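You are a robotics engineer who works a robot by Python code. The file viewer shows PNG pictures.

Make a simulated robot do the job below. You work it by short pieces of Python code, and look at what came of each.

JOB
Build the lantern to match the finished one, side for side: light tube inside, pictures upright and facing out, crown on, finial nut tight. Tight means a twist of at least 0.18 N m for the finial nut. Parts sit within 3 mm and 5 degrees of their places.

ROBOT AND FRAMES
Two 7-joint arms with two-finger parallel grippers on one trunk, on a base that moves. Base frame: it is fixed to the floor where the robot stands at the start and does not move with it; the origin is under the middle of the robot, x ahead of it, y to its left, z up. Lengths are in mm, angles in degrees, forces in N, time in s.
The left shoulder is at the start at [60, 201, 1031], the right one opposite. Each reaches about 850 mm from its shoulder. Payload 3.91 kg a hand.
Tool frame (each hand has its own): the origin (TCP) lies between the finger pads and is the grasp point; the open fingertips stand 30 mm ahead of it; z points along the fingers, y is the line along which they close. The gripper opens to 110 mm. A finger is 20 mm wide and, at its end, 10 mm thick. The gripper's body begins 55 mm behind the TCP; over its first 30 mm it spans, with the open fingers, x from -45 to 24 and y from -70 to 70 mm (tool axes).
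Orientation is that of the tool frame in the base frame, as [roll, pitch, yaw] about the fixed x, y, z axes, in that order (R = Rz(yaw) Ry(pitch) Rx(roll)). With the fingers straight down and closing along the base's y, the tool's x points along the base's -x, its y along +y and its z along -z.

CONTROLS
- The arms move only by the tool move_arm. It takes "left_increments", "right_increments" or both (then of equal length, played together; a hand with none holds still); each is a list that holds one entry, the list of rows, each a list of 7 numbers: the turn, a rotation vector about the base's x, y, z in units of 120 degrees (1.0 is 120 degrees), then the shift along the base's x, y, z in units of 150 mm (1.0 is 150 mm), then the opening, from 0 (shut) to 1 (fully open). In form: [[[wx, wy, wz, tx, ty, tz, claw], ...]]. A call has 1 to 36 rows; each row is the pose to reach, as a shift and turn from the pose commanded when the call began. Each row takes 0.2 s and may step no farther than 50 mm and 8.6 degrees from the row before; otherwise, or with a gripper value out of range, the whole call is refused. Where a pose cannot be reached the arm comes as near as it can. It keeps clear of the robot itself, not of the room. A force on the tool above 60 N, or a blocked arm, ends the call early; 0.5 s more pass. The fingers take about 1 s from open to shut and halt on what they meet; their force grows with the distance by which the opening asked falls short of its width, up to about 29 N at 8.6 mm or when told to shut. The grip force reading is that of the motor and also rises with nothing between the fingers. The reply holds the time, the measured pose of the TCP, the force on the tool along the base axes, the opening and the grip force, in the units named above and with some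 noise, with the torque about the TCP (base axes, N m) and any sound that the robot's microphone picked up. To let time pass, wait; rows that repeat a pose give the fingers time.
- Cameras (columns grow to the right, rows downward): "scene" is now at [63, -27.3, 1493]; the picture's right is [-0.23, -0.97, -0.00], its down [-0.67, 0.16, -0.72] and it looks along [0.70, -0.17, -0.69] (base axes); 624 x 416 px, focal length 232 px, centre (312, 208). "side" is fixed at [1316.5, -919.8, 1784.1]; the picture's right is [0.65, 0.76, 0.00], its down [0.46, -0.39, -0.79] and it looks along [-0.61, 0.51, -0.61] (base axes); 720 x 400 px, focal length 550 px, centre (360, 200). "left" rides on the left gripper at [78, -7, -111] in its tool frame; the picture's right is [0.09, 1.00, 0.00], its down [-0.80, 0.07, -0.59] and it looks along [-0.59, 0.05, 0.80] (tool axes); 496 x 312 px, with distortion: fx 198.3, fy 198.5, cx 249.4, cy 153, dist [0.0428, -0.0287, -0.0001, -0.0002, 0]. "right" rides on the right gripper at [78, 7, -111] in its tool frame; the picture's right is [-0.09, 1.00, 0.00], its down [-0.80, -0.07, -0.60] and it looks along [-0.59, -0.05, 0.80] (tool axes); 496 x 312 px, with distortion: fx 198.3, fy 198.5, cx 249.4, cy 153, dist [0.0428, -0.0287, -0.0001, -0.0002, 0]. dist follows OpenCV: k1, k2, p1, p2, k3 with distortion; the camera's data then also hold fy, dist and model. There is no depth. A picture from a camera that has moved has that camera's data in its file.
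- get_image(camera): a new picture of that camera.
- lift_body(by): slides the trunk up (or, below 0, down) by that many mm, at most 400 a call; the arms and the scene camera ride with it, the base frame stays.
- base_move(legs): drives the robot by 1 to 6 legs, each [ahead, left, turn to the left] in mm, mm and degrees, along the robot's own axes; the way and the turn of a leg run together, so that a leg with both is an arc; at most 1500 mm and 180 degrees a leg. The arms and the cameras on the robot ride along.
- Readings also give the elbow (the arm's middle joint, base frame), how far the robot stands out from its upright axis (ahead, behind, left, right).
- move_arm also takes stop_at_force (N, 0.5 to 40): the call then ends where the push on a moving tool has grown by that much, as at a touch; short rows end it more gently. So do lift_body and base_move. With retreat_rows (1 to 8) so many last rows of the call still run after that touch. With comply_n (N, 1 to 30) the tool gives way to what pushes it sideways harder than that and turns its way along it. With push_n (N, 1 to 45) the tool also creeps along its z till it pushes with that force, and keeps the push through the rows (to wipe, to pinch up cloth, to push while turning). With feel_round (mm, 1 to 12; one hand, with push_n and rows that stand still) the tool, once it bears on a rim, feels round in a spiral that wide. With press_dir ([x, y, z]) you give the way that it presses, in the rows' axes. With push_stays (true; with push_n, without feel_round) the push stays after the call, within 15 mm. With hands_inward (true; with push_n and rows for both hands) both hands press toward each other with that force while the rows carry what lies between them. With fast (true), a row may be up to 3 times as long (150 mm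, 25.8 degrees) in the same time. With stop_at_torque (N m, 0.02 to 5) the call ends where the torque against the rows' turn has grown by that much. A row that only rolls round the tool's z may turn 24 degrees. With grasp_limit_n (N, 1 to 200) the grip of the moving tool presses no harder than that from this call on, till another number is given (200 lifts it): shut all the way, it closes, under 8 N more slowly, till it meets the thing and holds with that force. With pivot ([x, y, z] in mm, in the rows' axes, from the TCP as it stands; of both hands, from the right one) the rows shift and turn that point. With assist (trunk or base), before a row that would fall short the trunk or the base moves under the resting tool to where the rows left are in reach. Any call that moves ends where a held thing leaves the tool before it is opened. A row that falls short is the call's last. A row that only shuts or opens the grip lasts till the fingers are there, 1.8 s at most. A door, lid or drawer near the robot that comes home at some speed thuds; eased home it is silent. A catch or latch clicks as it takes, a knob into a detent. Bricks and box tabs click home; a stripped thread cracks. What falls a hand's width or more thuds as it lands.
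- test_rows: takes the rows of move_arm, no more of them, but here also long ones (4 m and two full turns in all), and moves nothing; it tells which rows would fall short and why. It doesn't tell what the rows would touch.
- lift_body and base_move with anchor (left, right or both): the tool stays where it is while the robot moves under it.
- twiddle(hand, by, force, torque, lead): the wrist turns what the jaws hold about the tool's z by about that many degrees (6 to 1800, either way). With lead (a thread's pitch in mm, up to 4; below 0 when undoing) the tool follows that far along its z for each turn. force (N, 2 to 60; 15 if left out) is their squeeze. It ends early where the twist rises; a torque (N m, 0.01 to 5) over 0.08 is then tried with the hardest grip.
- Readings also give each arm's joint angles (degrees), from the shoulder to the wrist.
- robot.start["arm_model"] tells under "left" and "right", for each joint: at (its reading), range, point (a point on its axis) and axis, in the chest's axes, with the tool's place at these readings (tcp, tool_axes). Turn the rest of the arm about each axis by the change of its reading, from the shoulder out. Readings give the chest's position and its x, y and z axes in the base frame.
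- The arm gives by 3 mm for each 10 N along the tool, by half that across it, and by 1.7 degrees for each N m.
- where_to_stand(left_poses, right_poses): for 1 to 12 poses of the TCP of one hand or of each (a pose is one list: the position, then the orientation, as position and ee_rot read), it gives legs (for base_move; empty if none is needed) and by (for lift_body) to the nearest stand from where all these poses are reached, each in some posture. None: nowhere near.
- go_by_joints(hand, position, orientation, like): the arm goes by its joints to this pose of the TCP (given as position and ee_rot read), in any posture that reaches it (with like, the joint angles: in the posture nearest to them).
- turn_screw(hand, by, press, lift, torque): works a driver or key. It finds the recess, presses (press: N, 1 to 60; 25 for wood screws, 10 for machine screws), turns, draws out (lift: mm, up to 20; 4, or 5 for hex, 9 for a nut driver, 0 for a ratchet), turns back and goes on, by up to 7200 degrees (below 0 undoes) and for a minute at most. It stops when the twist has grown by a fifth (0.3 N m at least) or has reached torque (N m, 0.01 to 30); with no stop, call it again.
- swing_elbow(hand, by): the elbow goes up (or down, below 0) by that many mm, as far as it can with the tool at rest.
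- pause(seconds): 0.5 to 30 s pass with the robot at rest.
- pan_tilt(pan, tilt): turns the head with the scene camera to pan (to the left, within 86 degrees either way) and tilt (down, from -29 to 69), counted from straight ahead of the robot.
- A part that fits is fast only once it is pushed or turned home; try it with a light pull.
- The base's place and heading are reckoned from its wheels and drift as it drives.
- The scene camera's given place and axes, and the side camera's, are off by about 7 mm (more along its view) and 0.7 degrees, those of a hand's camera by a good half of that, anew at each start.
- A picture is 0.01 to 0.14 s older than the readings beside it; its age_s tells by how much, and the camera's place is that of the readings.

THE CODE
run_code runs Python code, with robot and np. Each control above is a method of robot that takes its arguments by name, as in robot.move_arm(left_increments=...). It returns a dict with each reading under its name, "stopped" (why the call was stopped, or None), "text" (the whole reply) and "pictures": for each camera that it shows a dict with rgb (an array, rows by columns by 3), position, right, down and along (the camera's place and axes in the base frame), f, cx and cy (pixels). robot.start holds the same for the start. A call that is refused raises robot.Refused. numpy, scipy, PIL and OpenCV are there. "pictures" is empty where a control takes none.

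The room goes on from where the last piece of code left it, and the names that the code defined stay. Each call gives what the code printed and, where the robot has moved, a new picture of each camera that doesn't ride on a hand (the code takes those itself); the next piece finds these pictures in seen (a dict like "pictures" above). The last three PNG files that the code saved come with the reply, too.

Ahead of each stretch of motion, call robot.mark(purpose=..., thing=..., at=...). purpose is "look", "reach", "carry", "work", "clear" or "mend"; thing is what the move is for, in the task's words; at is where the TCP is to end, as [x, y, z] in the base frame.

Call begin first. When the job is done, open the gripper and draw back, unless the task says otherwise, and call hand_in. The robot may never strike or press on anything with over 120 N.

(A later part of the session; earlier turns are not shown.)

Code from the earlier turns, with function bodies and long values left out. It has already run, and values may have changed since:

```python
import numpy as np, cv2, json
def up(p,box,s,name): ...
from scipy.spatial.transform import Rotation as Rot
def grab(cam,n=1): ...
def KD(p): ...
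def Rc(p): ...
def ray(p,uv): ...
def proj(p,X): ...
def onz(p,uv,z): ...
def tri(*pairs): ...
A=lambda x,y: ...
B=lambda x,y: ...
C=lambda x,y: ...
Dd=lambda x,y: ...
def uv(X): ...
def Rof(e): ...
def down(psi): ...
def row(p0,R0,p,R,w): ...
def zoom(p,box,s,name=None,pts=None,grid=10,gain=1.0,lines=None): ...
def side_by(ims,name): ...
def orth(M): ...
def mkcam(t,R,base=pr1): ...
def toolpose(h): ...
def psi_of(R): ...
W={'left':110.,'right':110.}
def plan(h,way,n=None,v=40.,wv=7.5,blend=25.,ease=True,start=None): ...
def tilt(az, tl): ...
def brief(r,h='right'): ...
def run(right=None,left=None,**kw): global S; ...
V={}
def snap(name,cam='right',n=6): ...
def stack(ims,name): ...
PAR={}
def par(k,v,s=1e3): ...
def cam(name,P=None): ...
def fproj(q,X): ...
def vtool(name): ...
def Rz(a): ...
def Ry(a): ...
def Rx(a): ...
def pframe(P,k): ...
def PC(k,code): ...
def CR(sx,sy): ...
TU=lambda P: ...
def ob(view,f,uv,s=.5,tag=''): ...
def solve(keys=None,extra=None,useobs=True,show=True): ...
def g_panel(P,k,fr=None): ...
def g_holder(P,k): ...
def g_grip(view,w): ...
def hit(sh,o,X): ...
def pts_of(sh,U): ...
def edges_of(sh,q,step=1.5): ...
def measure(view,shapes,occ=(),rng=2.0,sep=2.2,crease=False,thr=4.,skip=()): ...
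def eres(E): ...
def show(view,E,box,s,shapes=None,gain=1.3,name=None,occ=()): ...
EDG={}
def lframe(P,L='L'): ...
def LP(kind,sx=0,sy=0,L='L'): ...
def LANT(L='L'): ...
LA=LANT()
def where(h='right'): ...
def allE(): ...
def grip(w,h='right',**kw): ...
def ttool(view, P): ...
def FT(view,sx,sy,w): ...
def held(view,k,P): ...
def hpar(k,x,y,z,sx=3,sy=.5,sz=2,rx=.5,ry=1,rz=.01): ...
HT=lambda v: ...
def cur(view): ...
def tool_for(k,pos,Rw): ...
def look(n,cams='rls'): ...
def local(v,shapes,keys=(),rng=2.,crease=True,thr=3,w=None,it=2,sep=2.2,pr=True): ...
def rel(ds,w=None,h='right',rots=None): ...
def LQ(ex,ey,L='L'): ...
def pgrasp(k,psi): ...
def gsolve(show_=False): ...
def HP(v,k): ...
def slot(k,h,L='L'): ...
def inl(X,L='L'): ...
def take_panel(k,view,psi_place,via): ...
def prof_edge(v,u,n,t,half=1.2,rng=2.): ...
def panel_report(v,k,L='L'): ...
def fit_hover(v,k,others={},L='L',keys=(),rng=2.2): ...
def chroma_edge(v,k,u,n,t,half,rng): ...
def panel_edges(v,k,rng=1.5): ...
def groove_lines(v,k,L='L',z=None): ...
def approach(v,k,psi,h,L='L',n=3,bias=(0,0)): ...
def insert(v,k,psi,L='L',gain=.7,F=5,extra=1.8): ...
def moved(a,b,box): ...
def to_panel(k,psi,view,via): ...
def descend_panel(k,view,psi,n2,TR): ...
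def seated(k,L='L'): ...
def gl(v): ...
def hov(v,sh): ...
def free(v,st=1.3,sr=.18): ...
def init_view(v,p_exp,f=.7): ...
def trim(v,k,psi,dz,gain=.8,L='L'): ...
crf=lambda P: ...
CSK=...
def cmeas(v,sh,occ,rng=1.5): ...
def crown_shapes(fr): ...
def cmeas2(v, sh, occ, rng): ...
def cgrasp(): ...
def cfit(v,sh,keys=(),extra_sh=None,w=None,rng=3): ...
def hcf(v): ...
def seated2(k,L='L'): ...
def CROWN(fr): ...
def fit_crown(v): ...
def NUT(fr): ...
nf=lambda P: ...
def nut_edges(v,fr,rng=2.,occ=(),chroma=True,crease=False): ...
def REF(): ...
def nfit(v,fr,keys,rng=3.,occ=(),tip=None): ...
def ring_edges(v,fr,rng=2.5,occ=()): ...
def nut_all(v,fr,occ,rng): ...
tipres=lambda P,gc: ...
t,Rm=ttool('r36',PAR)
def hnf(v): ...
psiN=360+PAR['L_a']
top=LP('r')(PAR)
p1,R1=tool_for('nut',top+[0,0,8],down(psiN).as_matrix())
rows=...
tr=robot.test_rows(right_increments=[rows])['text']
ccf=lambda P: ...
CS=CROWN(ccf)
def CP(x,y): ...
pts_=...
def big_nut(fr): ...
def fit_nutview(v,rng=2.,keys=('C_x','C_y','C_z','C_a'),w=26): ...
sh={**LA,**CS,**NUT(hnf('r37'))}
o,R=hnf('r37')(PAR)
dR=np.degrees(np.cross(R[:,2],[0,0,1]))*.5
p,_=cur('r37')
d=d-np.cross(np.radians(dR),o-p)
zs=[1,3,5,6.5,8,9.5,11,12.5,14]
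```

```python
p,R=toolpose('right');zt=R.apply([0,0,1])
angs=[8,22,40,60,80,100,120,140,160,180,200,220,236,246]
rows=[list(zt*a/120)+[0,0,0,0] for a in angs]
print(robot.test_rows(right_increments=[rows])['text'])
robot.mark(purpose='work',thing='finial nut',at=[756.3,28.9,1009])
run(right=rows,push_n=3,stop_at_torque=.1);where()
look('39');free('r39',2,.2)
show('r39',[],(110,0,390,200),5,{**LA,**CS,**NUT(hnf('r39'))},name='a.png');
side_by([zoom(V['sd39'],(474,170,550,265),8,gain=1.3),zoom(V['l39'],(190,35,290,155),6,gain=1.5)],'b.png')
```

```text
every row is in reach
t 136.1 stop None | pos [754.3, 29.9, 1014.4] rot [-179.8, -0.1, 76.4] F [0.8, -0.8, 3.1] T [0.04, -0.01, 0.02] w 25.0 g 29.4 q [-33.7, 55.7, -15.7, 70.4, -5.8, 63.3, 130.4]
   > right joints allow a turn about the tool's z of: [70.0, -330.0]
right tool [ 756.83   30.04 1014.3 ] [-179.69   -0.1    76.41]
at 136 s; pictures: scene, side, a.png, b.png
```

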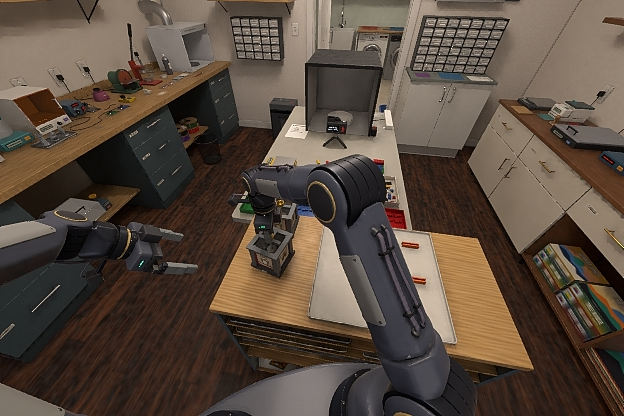

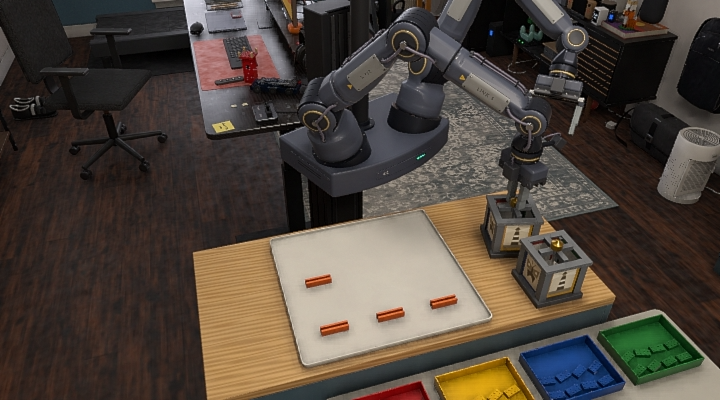

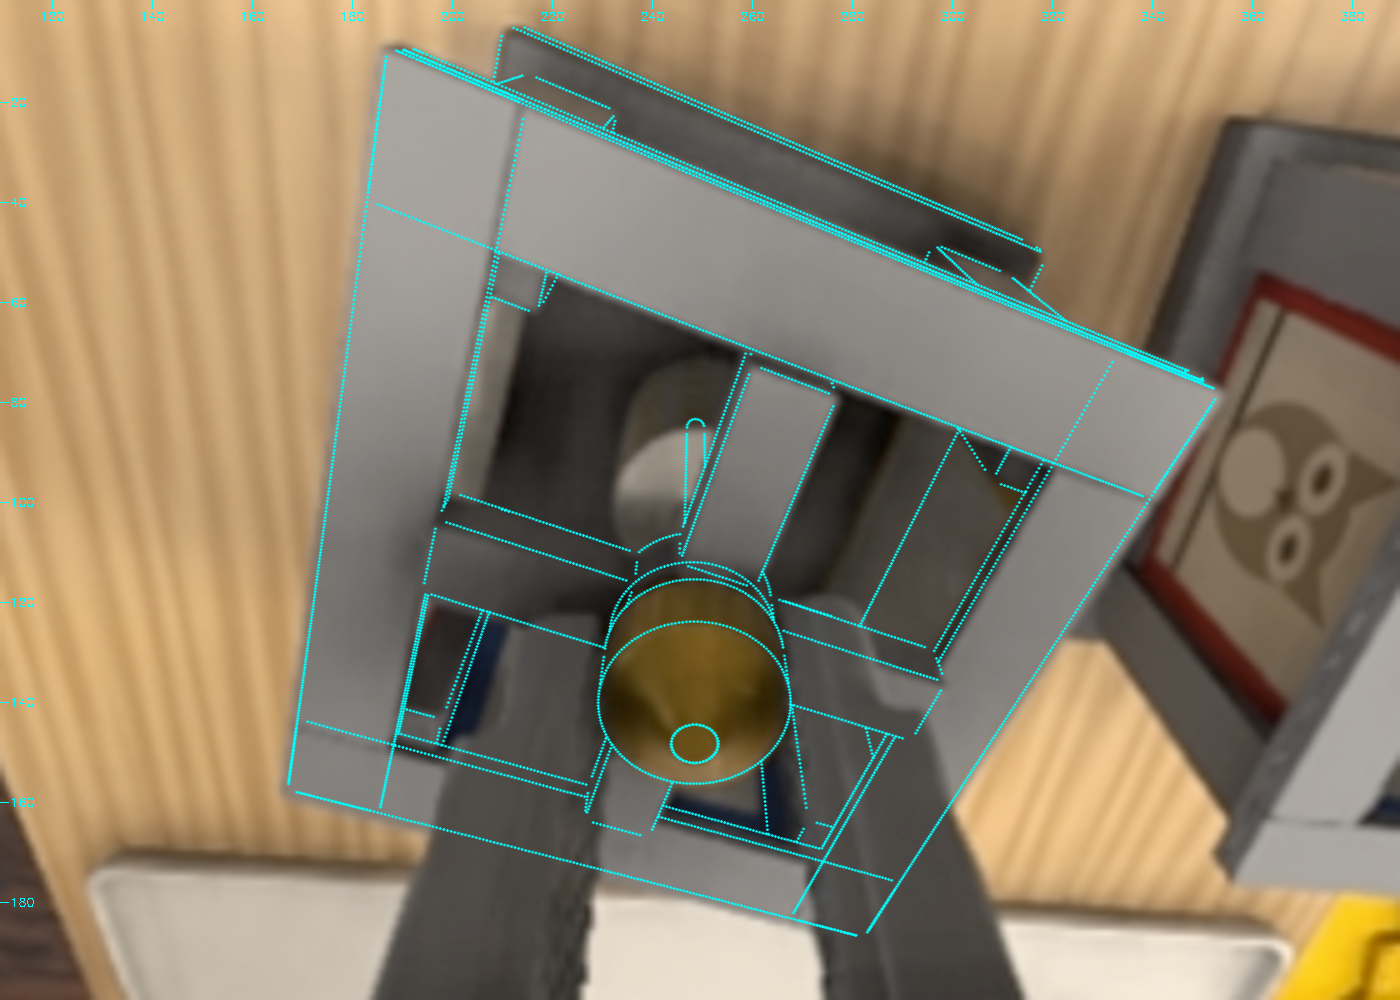

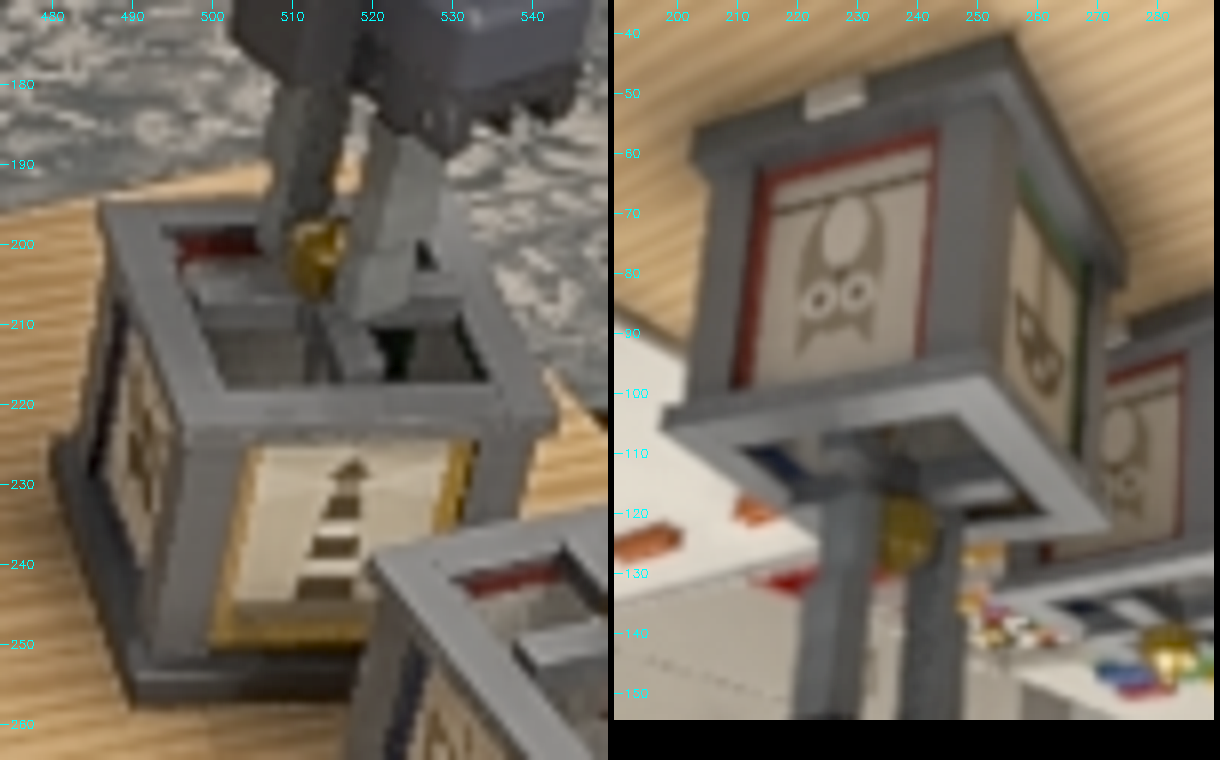

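```python
fit_nutview('r39',rng=2.5,keys=())
print('gap to crown top',inl(hnf('r39')(PAR)[0])[2]-PAR['C_z']-PAR['cr_H'],'before',inl(hnf('r38')(PAR)[0])[2]-PAR['C_z']-PAR['cr_H'])
print('frame shift px',moved('l35','l39',(240,35,280,60)),'table edge',moved('l35','l39',(290,5,350,100)),moved('sd35','sd39',(484,252,512,262)))
```

```text
r39_d0=-0.33(0.22) r39_d1=-0.43(0.19) r39_d2=-2.23(0.13) r39_d3=0.08(0.06) r39_d4=-0.07(0.08) r39_d5=0.31(0.06) nut_hx_=-0.50(0.14) nut_hy_=0.06(0.12) | rms 0.54
nut bottom in frame [  0.2    0.61 104.95] axis [ 0.22  0.15 57.3 ] rod top 110.17961934913663
gap to crown top 5.177741831708069 before 5.652358079361171
frame shift px [-0.33  0.58] table edge [-0.46  0.35] [-0.12 -0.06]
at 136 s; pictures: none, as the robot has not moved
```

```python
robot.mark(purpose='work',thing='finial nut',at=[756.3,28.9,1009])
r=robot.twiddle(hand='right',by=720,force=15,lead=1.0);S=r;brief(r);where()
W['right']=r['right_width']
look('40');free('r40',2,.2)
PAR['r40_d2']=-2
show('r40',[],(110,0,390,200),5,{**LA,**CS,**NUT(hnf('r40'))},name='a.png');
side_by([zoom(V['sd40'],(474,170,550,265),8,gain=1.3),zoom(V['l40'],(190,35,290,155),6,gain=1.5)],'b.png')
```

```text
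t 181.8 stop None | pos [754.6, 30.1, 1012.2] rot [-179.2, -0.1, 76.5] F [0.0, -0.4, 0.3] T [0.0, -0.02, -0.02] w 40.3 g 0.0 q [-39.3, 58.1, -26.9, 69.9, 5.3, 63.7, 123.4]
   > fingers rolled: 720.0
   > strokes: 5
right tool [ 755.35   29.77 1012.06] [-179.14   -0.12   76.53]
at 182 s; pictures: scene, side, a.png, b.png
```

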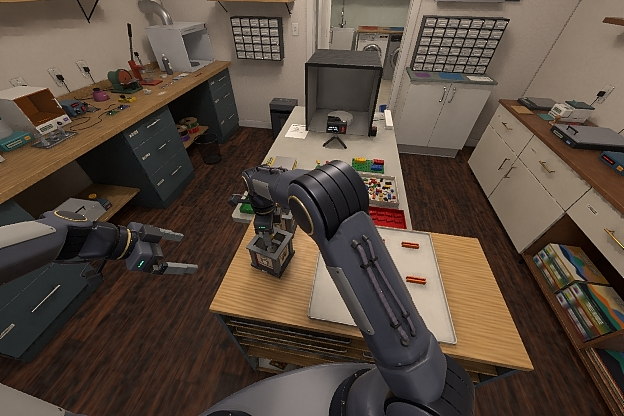

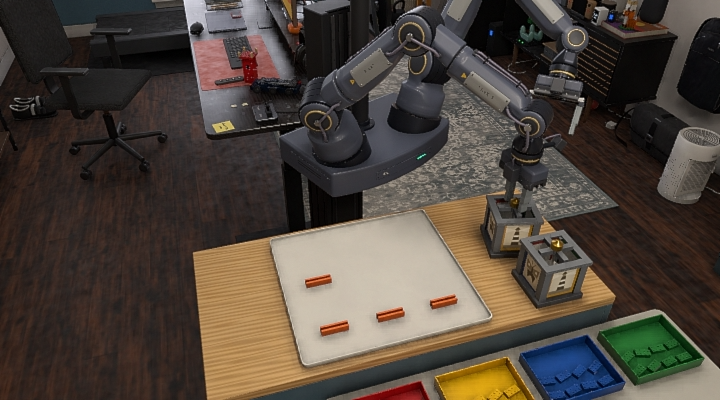

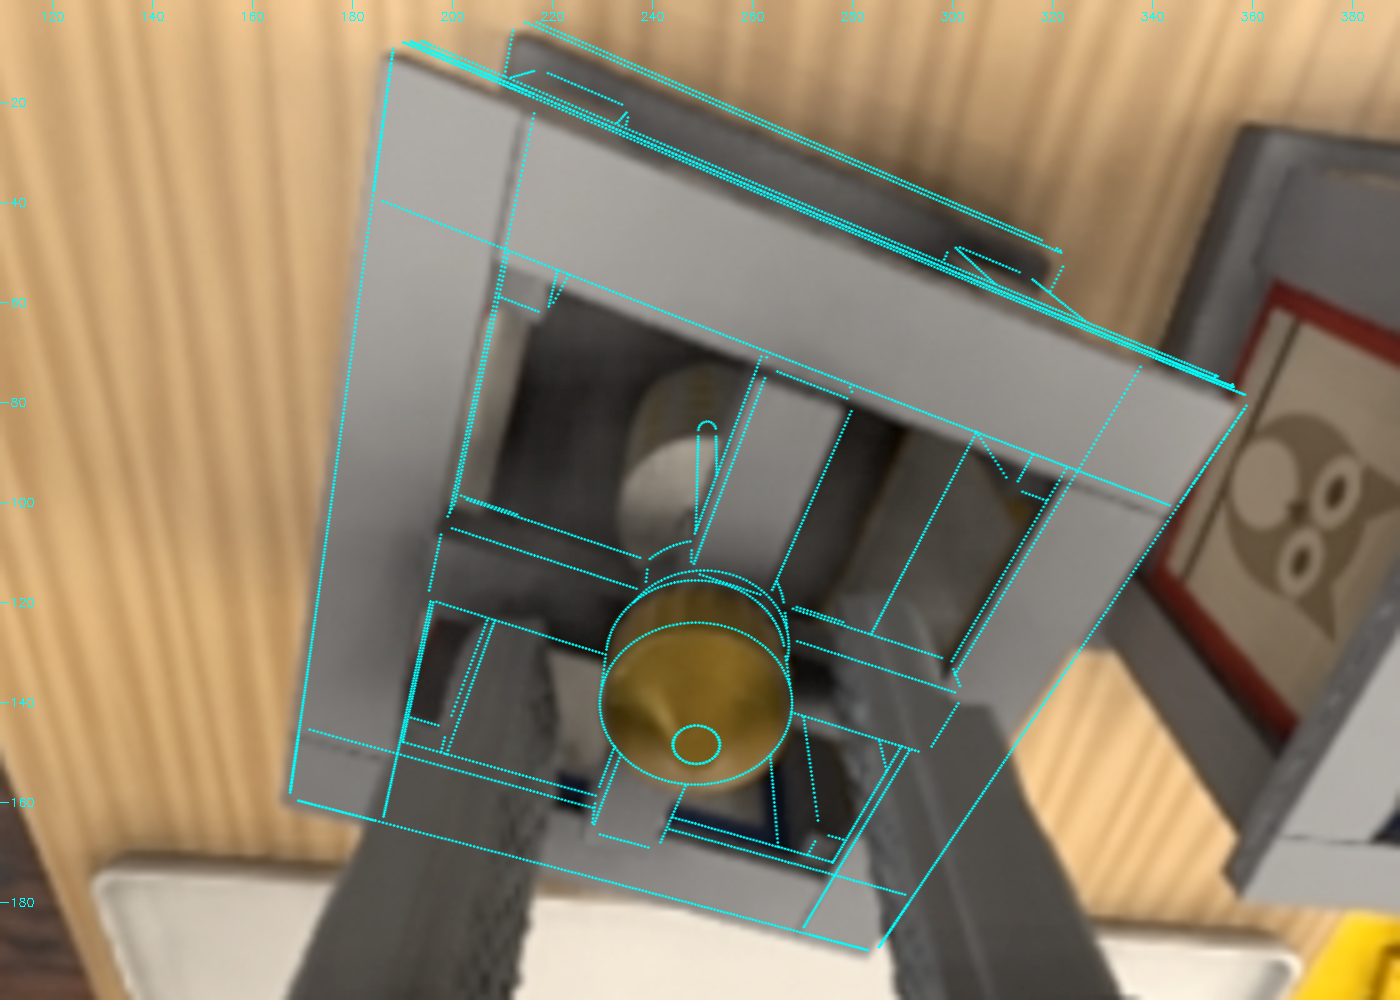

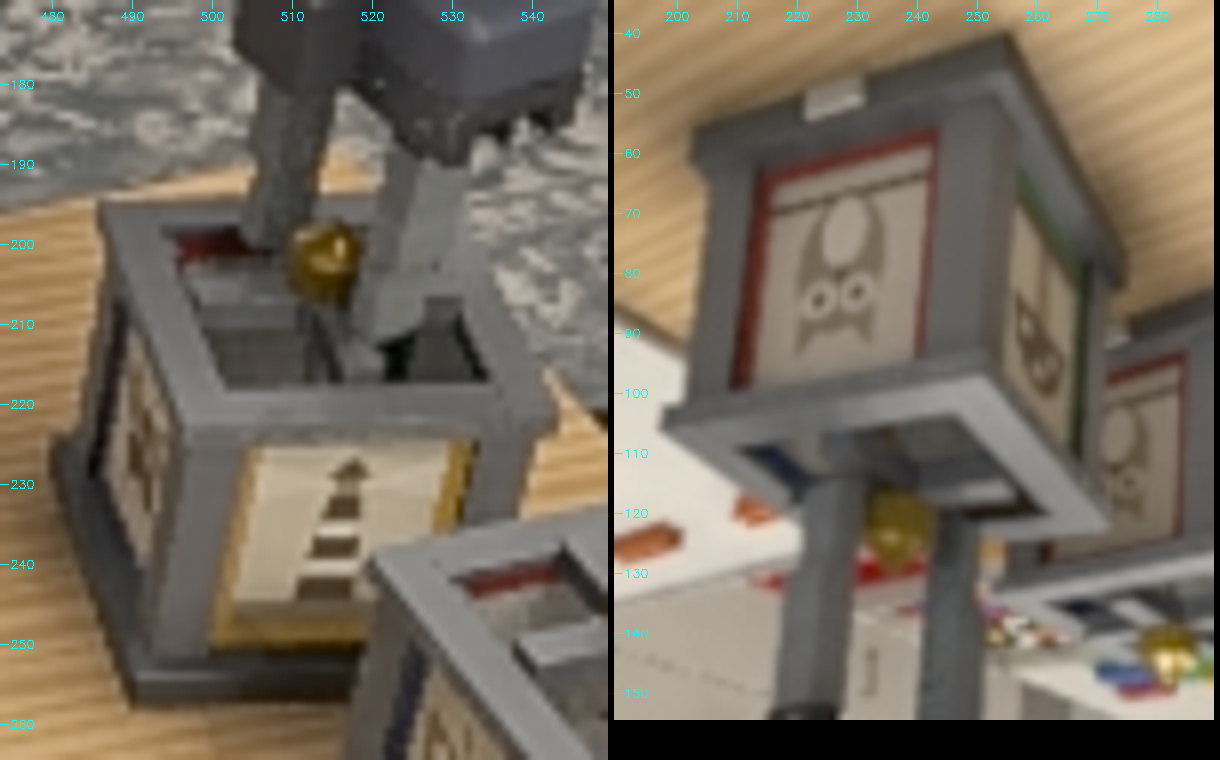

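```python
par('N_z',103,5)
lnf=lambda P:(lframe(P)[0]+[0,0,P['N_z']],np.eye(3))
def fit_free(v,w=40,rng=3.):
    occ=g_grip(v,w)
    for i in range(3):
        sh={**LA,**{k:f for k,f in CS.items() if k!='chole'}}
        E=measure(v,sh,occ+big_nut(lnf),rng=rng if i==0 else 1.4,crease=True,thr=5,sep=1.8,skip=CSK+[(f'post{a}{b}',t) for a in(1,-1) for b in (1,-1) for t in ('x01','x11','y01','y11','y10')])
        En=nut_edges(v,lnf,2. if i<2 else 1.3,occ) if i>0 else []
        solve([f'{v}_d{j}' for j in range(6)]+['N_z'],extra=eres(E+En),useobs=False,show=i==2)
    EDG[v]=E+En;t,R=ttool(v,PAR);print('gap',PAR['N_z']-PAR['C_z']-PAR['cr_H'],'nut in tool',R.T@(lnf(PAR)[0]-t),'tool z',R[:,2]*57.3)
fit_free('r40')
side_by([show('r40',EDG['r40'],(205,95,295,175),8,{**CS,**NUT(lnf)}),zoom(V['r40'],(205,95,295,175),8,gain=1.6)],'a.png')
side_by([zoom(V[v],(222,108,252,138),14,gain=1.5) for v in ('l38','l39','l40')],'b.png')
side_by([zoom(V[v],(503,190,527,214),18,gain=1.3) for v in ('sd38','sd39','sd40')],'c.png')
```

```text
r40_d0=1.35(0.20) r40_d1=0.13(0.18) r40_d2=-2.52(0.12) r40_d3=0.22(0.06) r40_d4=-0.12(0.07) r40_d5=0.10(0.06) N_z=102.22(0.21) | rms 0.53
gap 2.4514706959436623 nut in tool [-1.7   0.06 32.29] tool z [ -0.7    0.53 -57.29]
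at 182 s; pictures: a.png, b.png, c.png
```

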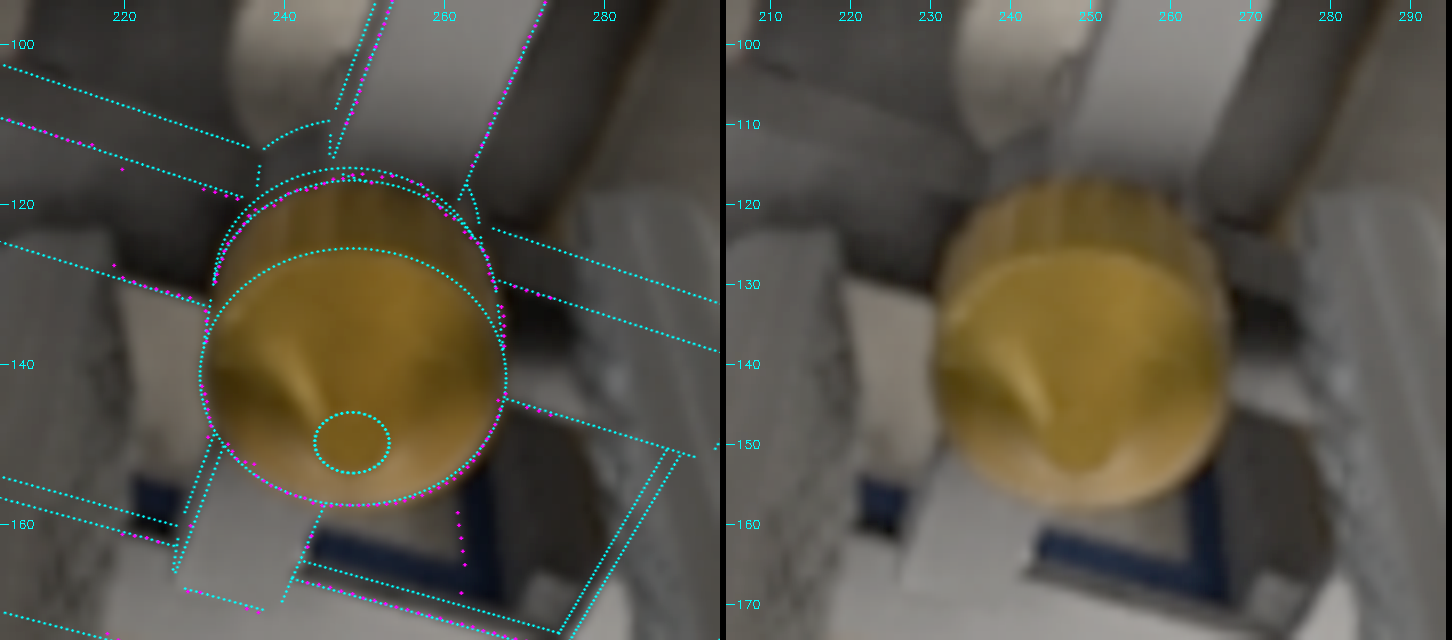

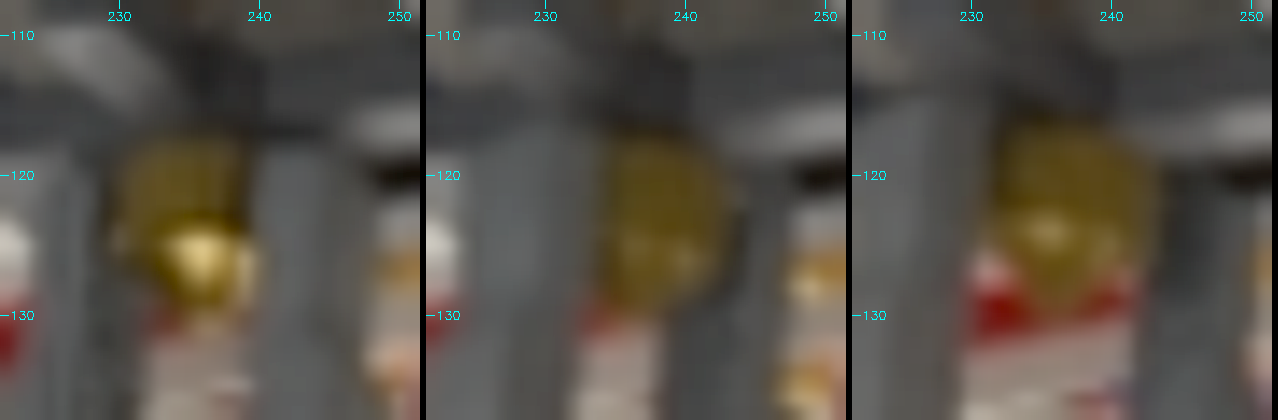

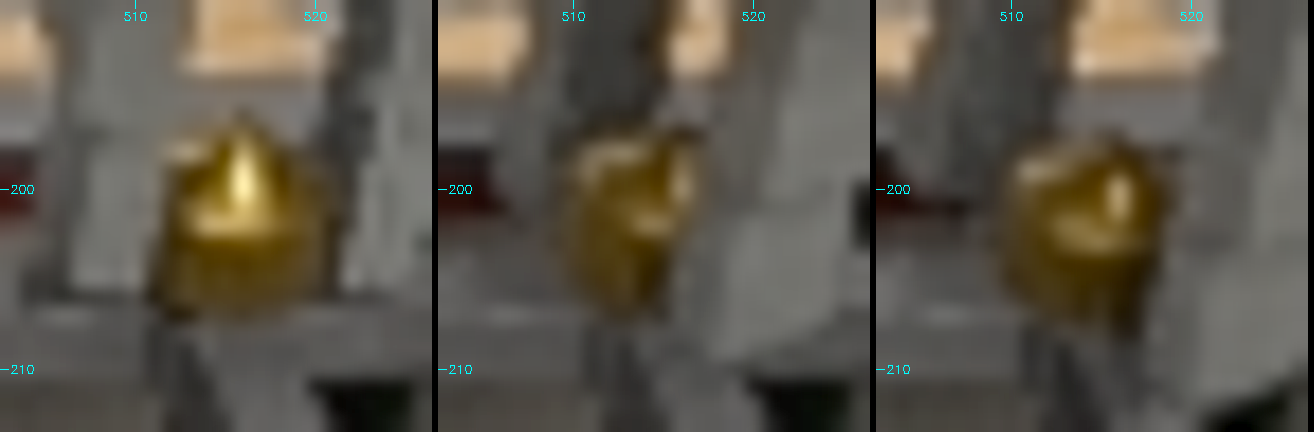

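```python
def roll_rows(total,w,d=np.zeros(3),dR=Rot.identity(),step=22,first=7):
    p,R=toolpose('right');z=(dR*R).apply([0,0,1]);s=np.sign(total);T=abs(total)
    if T>40:
        n=int(np.ceil((T-first-9)/step));a=np.r_[first,first+(T-first-9)*np.arange(1,n+1)/n,T]
    else: a=np.linspace(0,T,int(np.ceil(T/first))+1)[1:]
    rows=[]
    for x in a:
        rv=(Rot.from_rotvec(z*s*x,degrees=True)*dR).as_rotvec(degrees=True)
        if x>90:
            ax=rv/np.linalg.norm(rv);m=np.linalg.norm(rv)
            if ax@z*s<0: rv=-ax*(360-m)
        rows.append(list(rv/120)+list(d/150)+[w/110])
    return rows
def recentre(v,gain=.8,hz=32.6):
    t,R=ttool(v,PAR);dR=Rot.from_rotvec(np.cross(R[:,2],[0,0,-1])*gain)
    X=lnf(PAR)[0]+[0,0,hz];return (X-t)*gain,dR
d,dR=recentre('r40');print(d,dR.as_rotvec(degrees=True))
rows=roll_rows(-272,36,d,dR)
tr=robot.test_rows(right_increments=[rows])['text'];print(len(rows),tr)
robot.mark(purpose='work',thing='finial nut',at=[756.3,28.9,1009])
run(right=rows);where()
look('41','r');free('r41',2,.25)
for i,x in enumerate((.5,-1.,-2.3)): PAR[f'r41_d{i}']=x
fit_free('r41',36,rng=3.5)
show('r41',EDG['r41'],(130,0,370,200),6,{**LA,**CS,**NUT(lnf)},name='a.png');
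```

```text
[-0.58 -1.1   0.24] [-0.43 -0.56 -0.  ]
14 every row is in reach
t 184.9 stop None | pos [754.8, 28.7, 1011.7] rot [179.4, 0.4, -11.3] F [-0.4, 0.4, -0.2] T [0.02, 0.01, -0.02] w 35.7 g 0.1 q [-9.9, 58.2, 28.3, 70.2, -43.9, 73.0, -120.6]
   > right joints allow a turn about the tool's z of: [340.0, -60.0]
right tool [ 755.76   27.38 1012.6 ] [179.59   0.33 -11.19]
r41_d0=0.97(0.19) r41_d1=-0.16(0.20) r41_d2=-2.85(0.13) r41_d3=-0.16(0.07) r41_d4=-0.12(0.07) r41_d5=-0.03(0.06) N_z=101.69(0.21) | rms 0.58
gap 1.916695747292728 nut in tool [-0.92 -2.12 33.13] tool z [ -0.28  -0.5  -57.3 ]
at 185 s; pictures: scene, side, a.png
```

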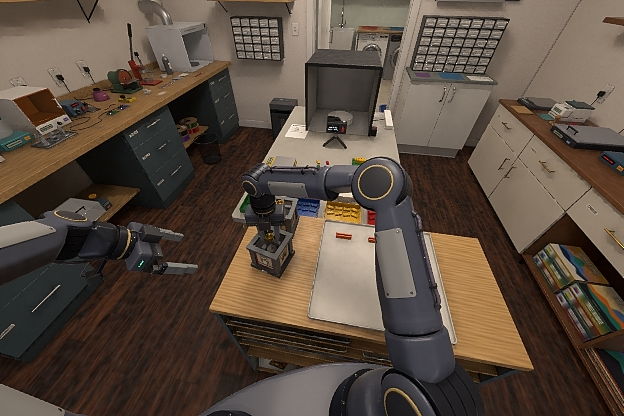

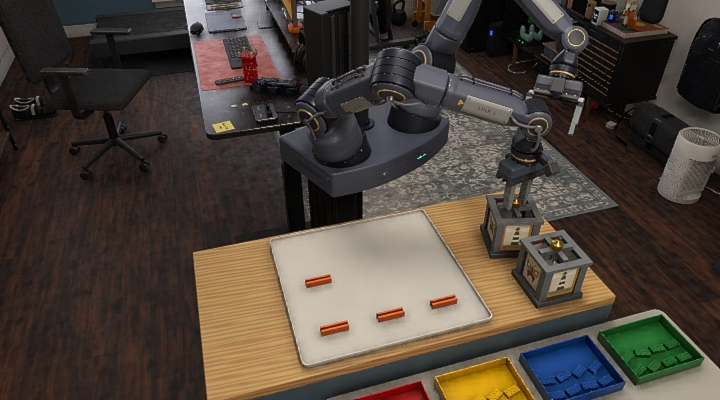

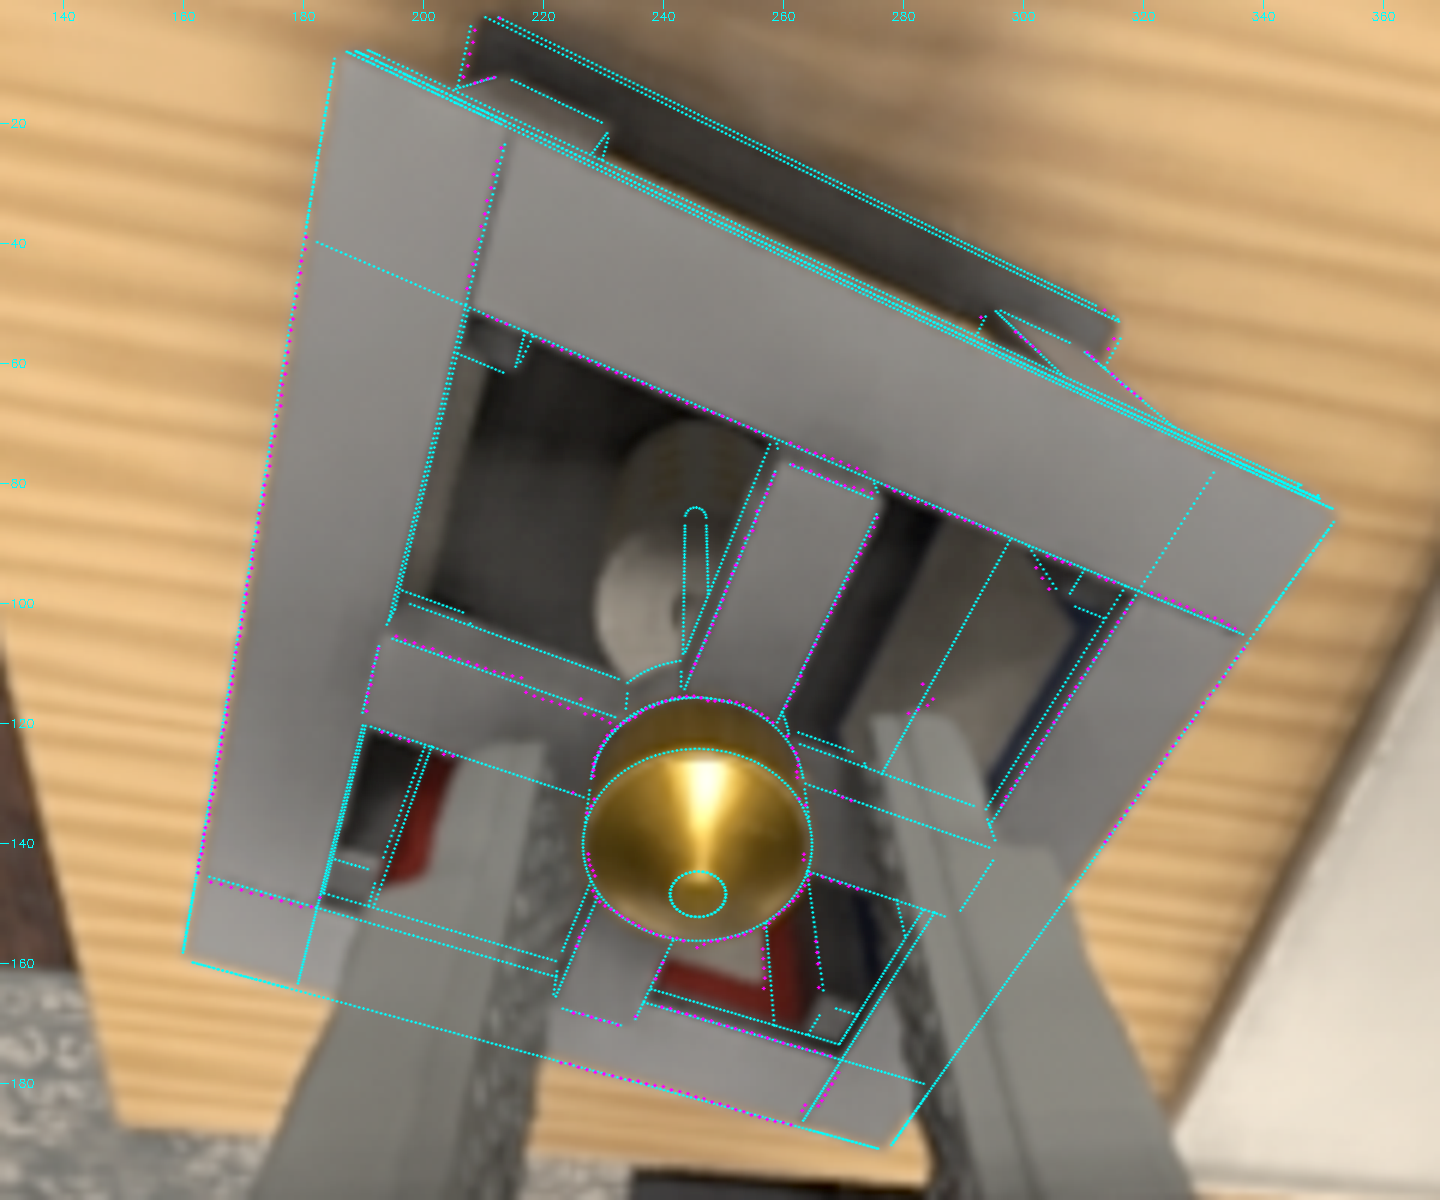

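```python
def close_on(v,gain=.75):
    t,R=ttool(v,PAR);x=R.T@(lnf(PAR)[0]-t);d=R@np.array([x[0]+.35,x[1]+.15,0])*gain
    if np.linalg.norm(d)<.4: return grip(0)
    return run(right=rel([d],w=W['right'])+rel([d],w=0))
robot.mark(purpose='work',thing='finial nut',at=[756.3,28.9,1009])
close_on('r41')
run(right=roll_rows(280,0,step=18),push_n=3,stop_at_torque=.1);where()
look('42');free('r42',2,.25)
print('frame shift px',moved('l35','l42',(240,35,280,60)),'table edge',moved('l35','l42',(290,5,350,100)),moved('sd35','sd42',(484,252,512,262)))
for i,x in enumerate((.5,-.3,-2.3)): PAR[f'r42_d{i}']=x
fit_free('r42',26,rng=3.5)
show('r42',EDG['r42'],(130,0,370,200),6,{**LA,**CS,**NUT(lnf)},name='a.png');
```

```text
t 185.8 stop None | pos [753.0, 29.9, 1012.8] rot [179.5, 0.5, -11.3] F [-0.5, -1.8, 0.3] T [0.02, -0.04, -0.02] w 24.7 g 28.9 q [-10.2, 58.5, 28.3, 69.9, -43.8, 73.2, -120.5]
   > right joints allow a turn about the tool's z of: [340.0, -60.0]
t 189.7 stop None | pos [755.0, 28.7, 1010.9] rot [-179.5, 0.4, 68.1] F [1.0, -0.8, 3.0] T [0.02, -0.04, 0.0] w 24.4 g 29.0 q [-41.9, 59.3, -31.7, 69.9, 9.4, 64.0, 129.4]
   > right joints allow a turn about the tool's z of: [60.0, -340.0]
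right tool [ 755.5    29.62 1012.16] [-179.51    0.36   68.25]
frame shift px [-0.31  0.56] table edge [-0.42  0.34] [-0.1  -0.04]
r42_d0=1.80(0.20) r42_d1=-0.57(0.18) r42_d2=-3.09(0.11) r42_d3=0.23(0.06) r42_d4=-0.01(0.07) r42_d5=-0.12(0.06) N_z=101.38(0.20) | rms 0.49
gap 1.6128268318011365 nut in tool [-0.85 -0.21 32.71] tool z [ -0.58   0.08 -57.3 ]
at 190 s; pictures: scene, side, a.png
```

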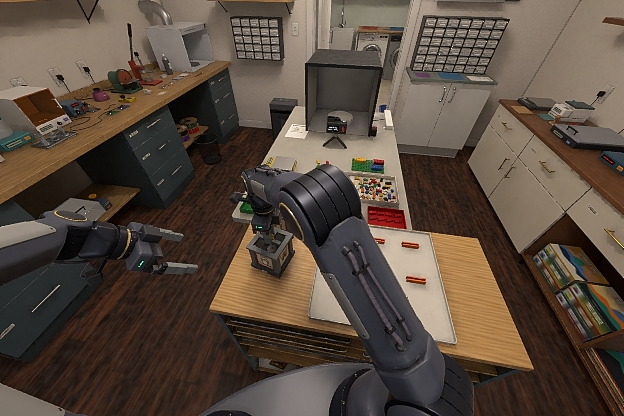

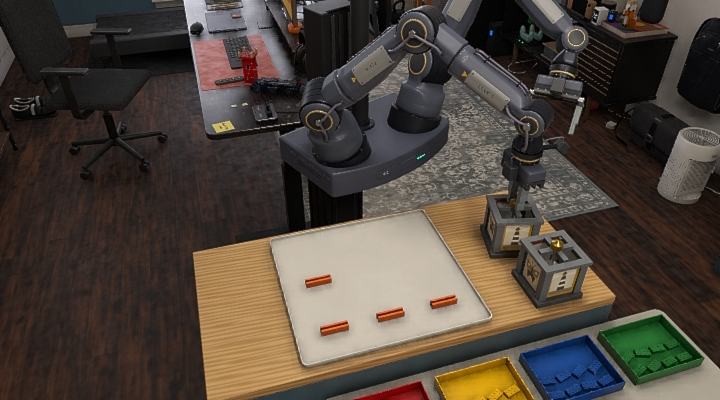

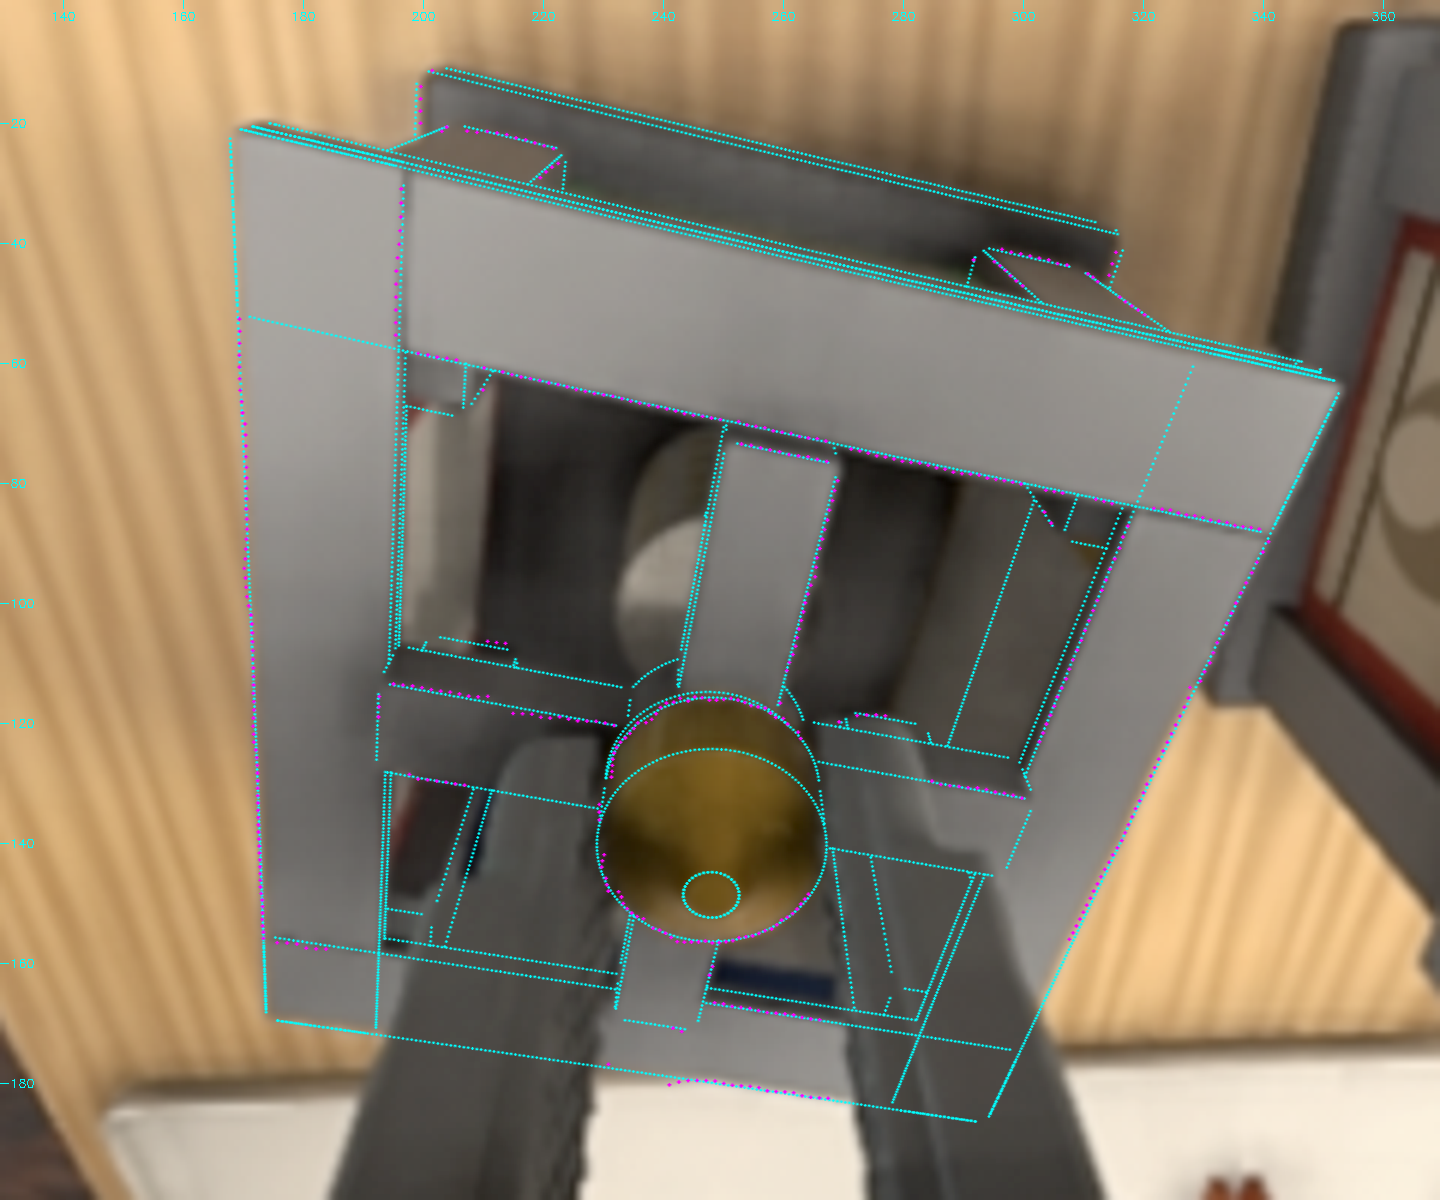

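```python
def stroke(n,total=280,step=16,back=280):
    robot.mark(purpose='work',thing='finial nut',at=[756.3,28.9,1009])
    grip(35)
    run(right=roll_rows(-back,35))
    v='r'+n;look(n,'r');free(v,2,.25)
    for i in range(6): PAR[f'{v}_d{i}']=PAR[f'r41_d{i}']
    fit_free(v,35,rng=3.5)
    t,R=ttool(v,PAR);x=R.T@(lnf(PAR)[0]-t);d=R@np.array([x[0]+.35,x[1]+.15,0])*.75
    assert np.linalg.norm(d)<3
    if np.linalg.norm(d)<.4: grip(0,grasp_limit_n=11)
    else: run(right=rel([d],w=35)+rel([d],w=0),grasp_limit_n=11)
    r=run(right=roll_rows(total,0,step=step),push_n=3,stop_at_torque=.08);where()
    v=v+'b';look(n+'b');free(v,2,.25)
    print('frame shift px',moved('l35','l'+n+'b',(240,35,280,60)),'table edge',moved('l35','l'+n+'b',(290,5,350,100)),moved('sd35','sd'+n+'b',(484,252,512,262)))
    for i,x in enumerate((1,-.4,-2.8)): PAR[f'{v}_d{i}']=x
    fit_free(v,26,rng=3.5)
    show(v,EDG[v],(130,0,370,200),6,{**LA,**CS,**NUT(lnf)},name='a.png')
    return r
r=stroke('43')
```

```text
t 190.5 stop None | pos [754.6, 31.2, 1010.4] rot [-179.5, 0.4, 68.7] F [0.1, -0.1, 0.0] T [0.01, 0.03, 0.02] w 35.5 g 0.1 q [-41.8, 59.4, -31.6, 70.0, 9.3, 64.0, 129.1]
   > right joints allow a turn about the tool's z of: [60.0, -340.0]
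t 193.8 stop None | pos [754.9, 31.3, 1010.0] rot [179.5, 0.8, -11.3] F [-0.1, -0.2, 0.2] T [0.02, -0.03, -0.01] w 35.5 g 0.0 q [-10.9, 58.4, 26.7, 69.7, -42.4, 72.6, -121.2]
   > right joints allow a turn about the tool's z of: [340.0, -60.0]
r43_d0=1.48(0.19) r43_d1=-0.42(0.20) r43_d2=-1.12(0.13) r43_d3=-0.27(0.07) r43_d4=-0.15(0.07) r43_d5=-0.19(0.06) N_z=101.61(0.20) | rms 0.56
gap 1.8390159518879656 nut in tool [-1.14 -0.42 31.52] tool z [ -0.64  -0.53 -57.29]
t 195.5 stop None | pos [753.9, 30.6, 1010.2] rot [179.4, 0.6, -11.6] F [0.1, 0.9, -0.4] T [0.01, -0.06, -0.05] w 25.7 g 9.2 q [-11.0, 58.3, 26.6, 69.9, -42.4, 72.6, -120.9]
   > right joints allow a turn about the tool's z of: [340.0, -60.0]
t 198.3 stop stopped in row 12 (right hand): the torque grew by the amount asked; the commanded pose is now the measured one | pos [754.3, 29.7, 1009.0] rot [-179.7, -0.8, -165.2] F [1.7, 1.1, 1.3] T [0.11, 0.0, 0.05] w 24.5 g 8.1 q [-28.1, 55.6, -5.1, 69.9, -15.7, 64.9, 18.2]
   > right joints allow a turn about the tool's z of: [190.0, -210.0]
   > stopped in row 12 (right hand): the torque grew by the amount asked; the commanded pose is now the measured one
right tool [ 754.1    28.54 1009.89] [-179.47   -0.8  -165.37]
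frame shift px [-0.39  0.54] table edge [-0.37  0.36] [-0.12 -0.05]
r43b_d0=0.20(0.30) r43b_d1=1.06(0.31) r43b_d2=-3.21(0.23) r43b_d3=0.08(0.12) r43b_d4=0.16(0.13) r43b_d5=-0.35(0.06) N_z=100.44(0.21) | rms 0.7
gap 0.6736202850468445 nut in tool [-2.62 -0.7  31.32] tool z [ -0.8   -0.64 -57.29]
at 198 s; pictures: scene, side, a.png
```

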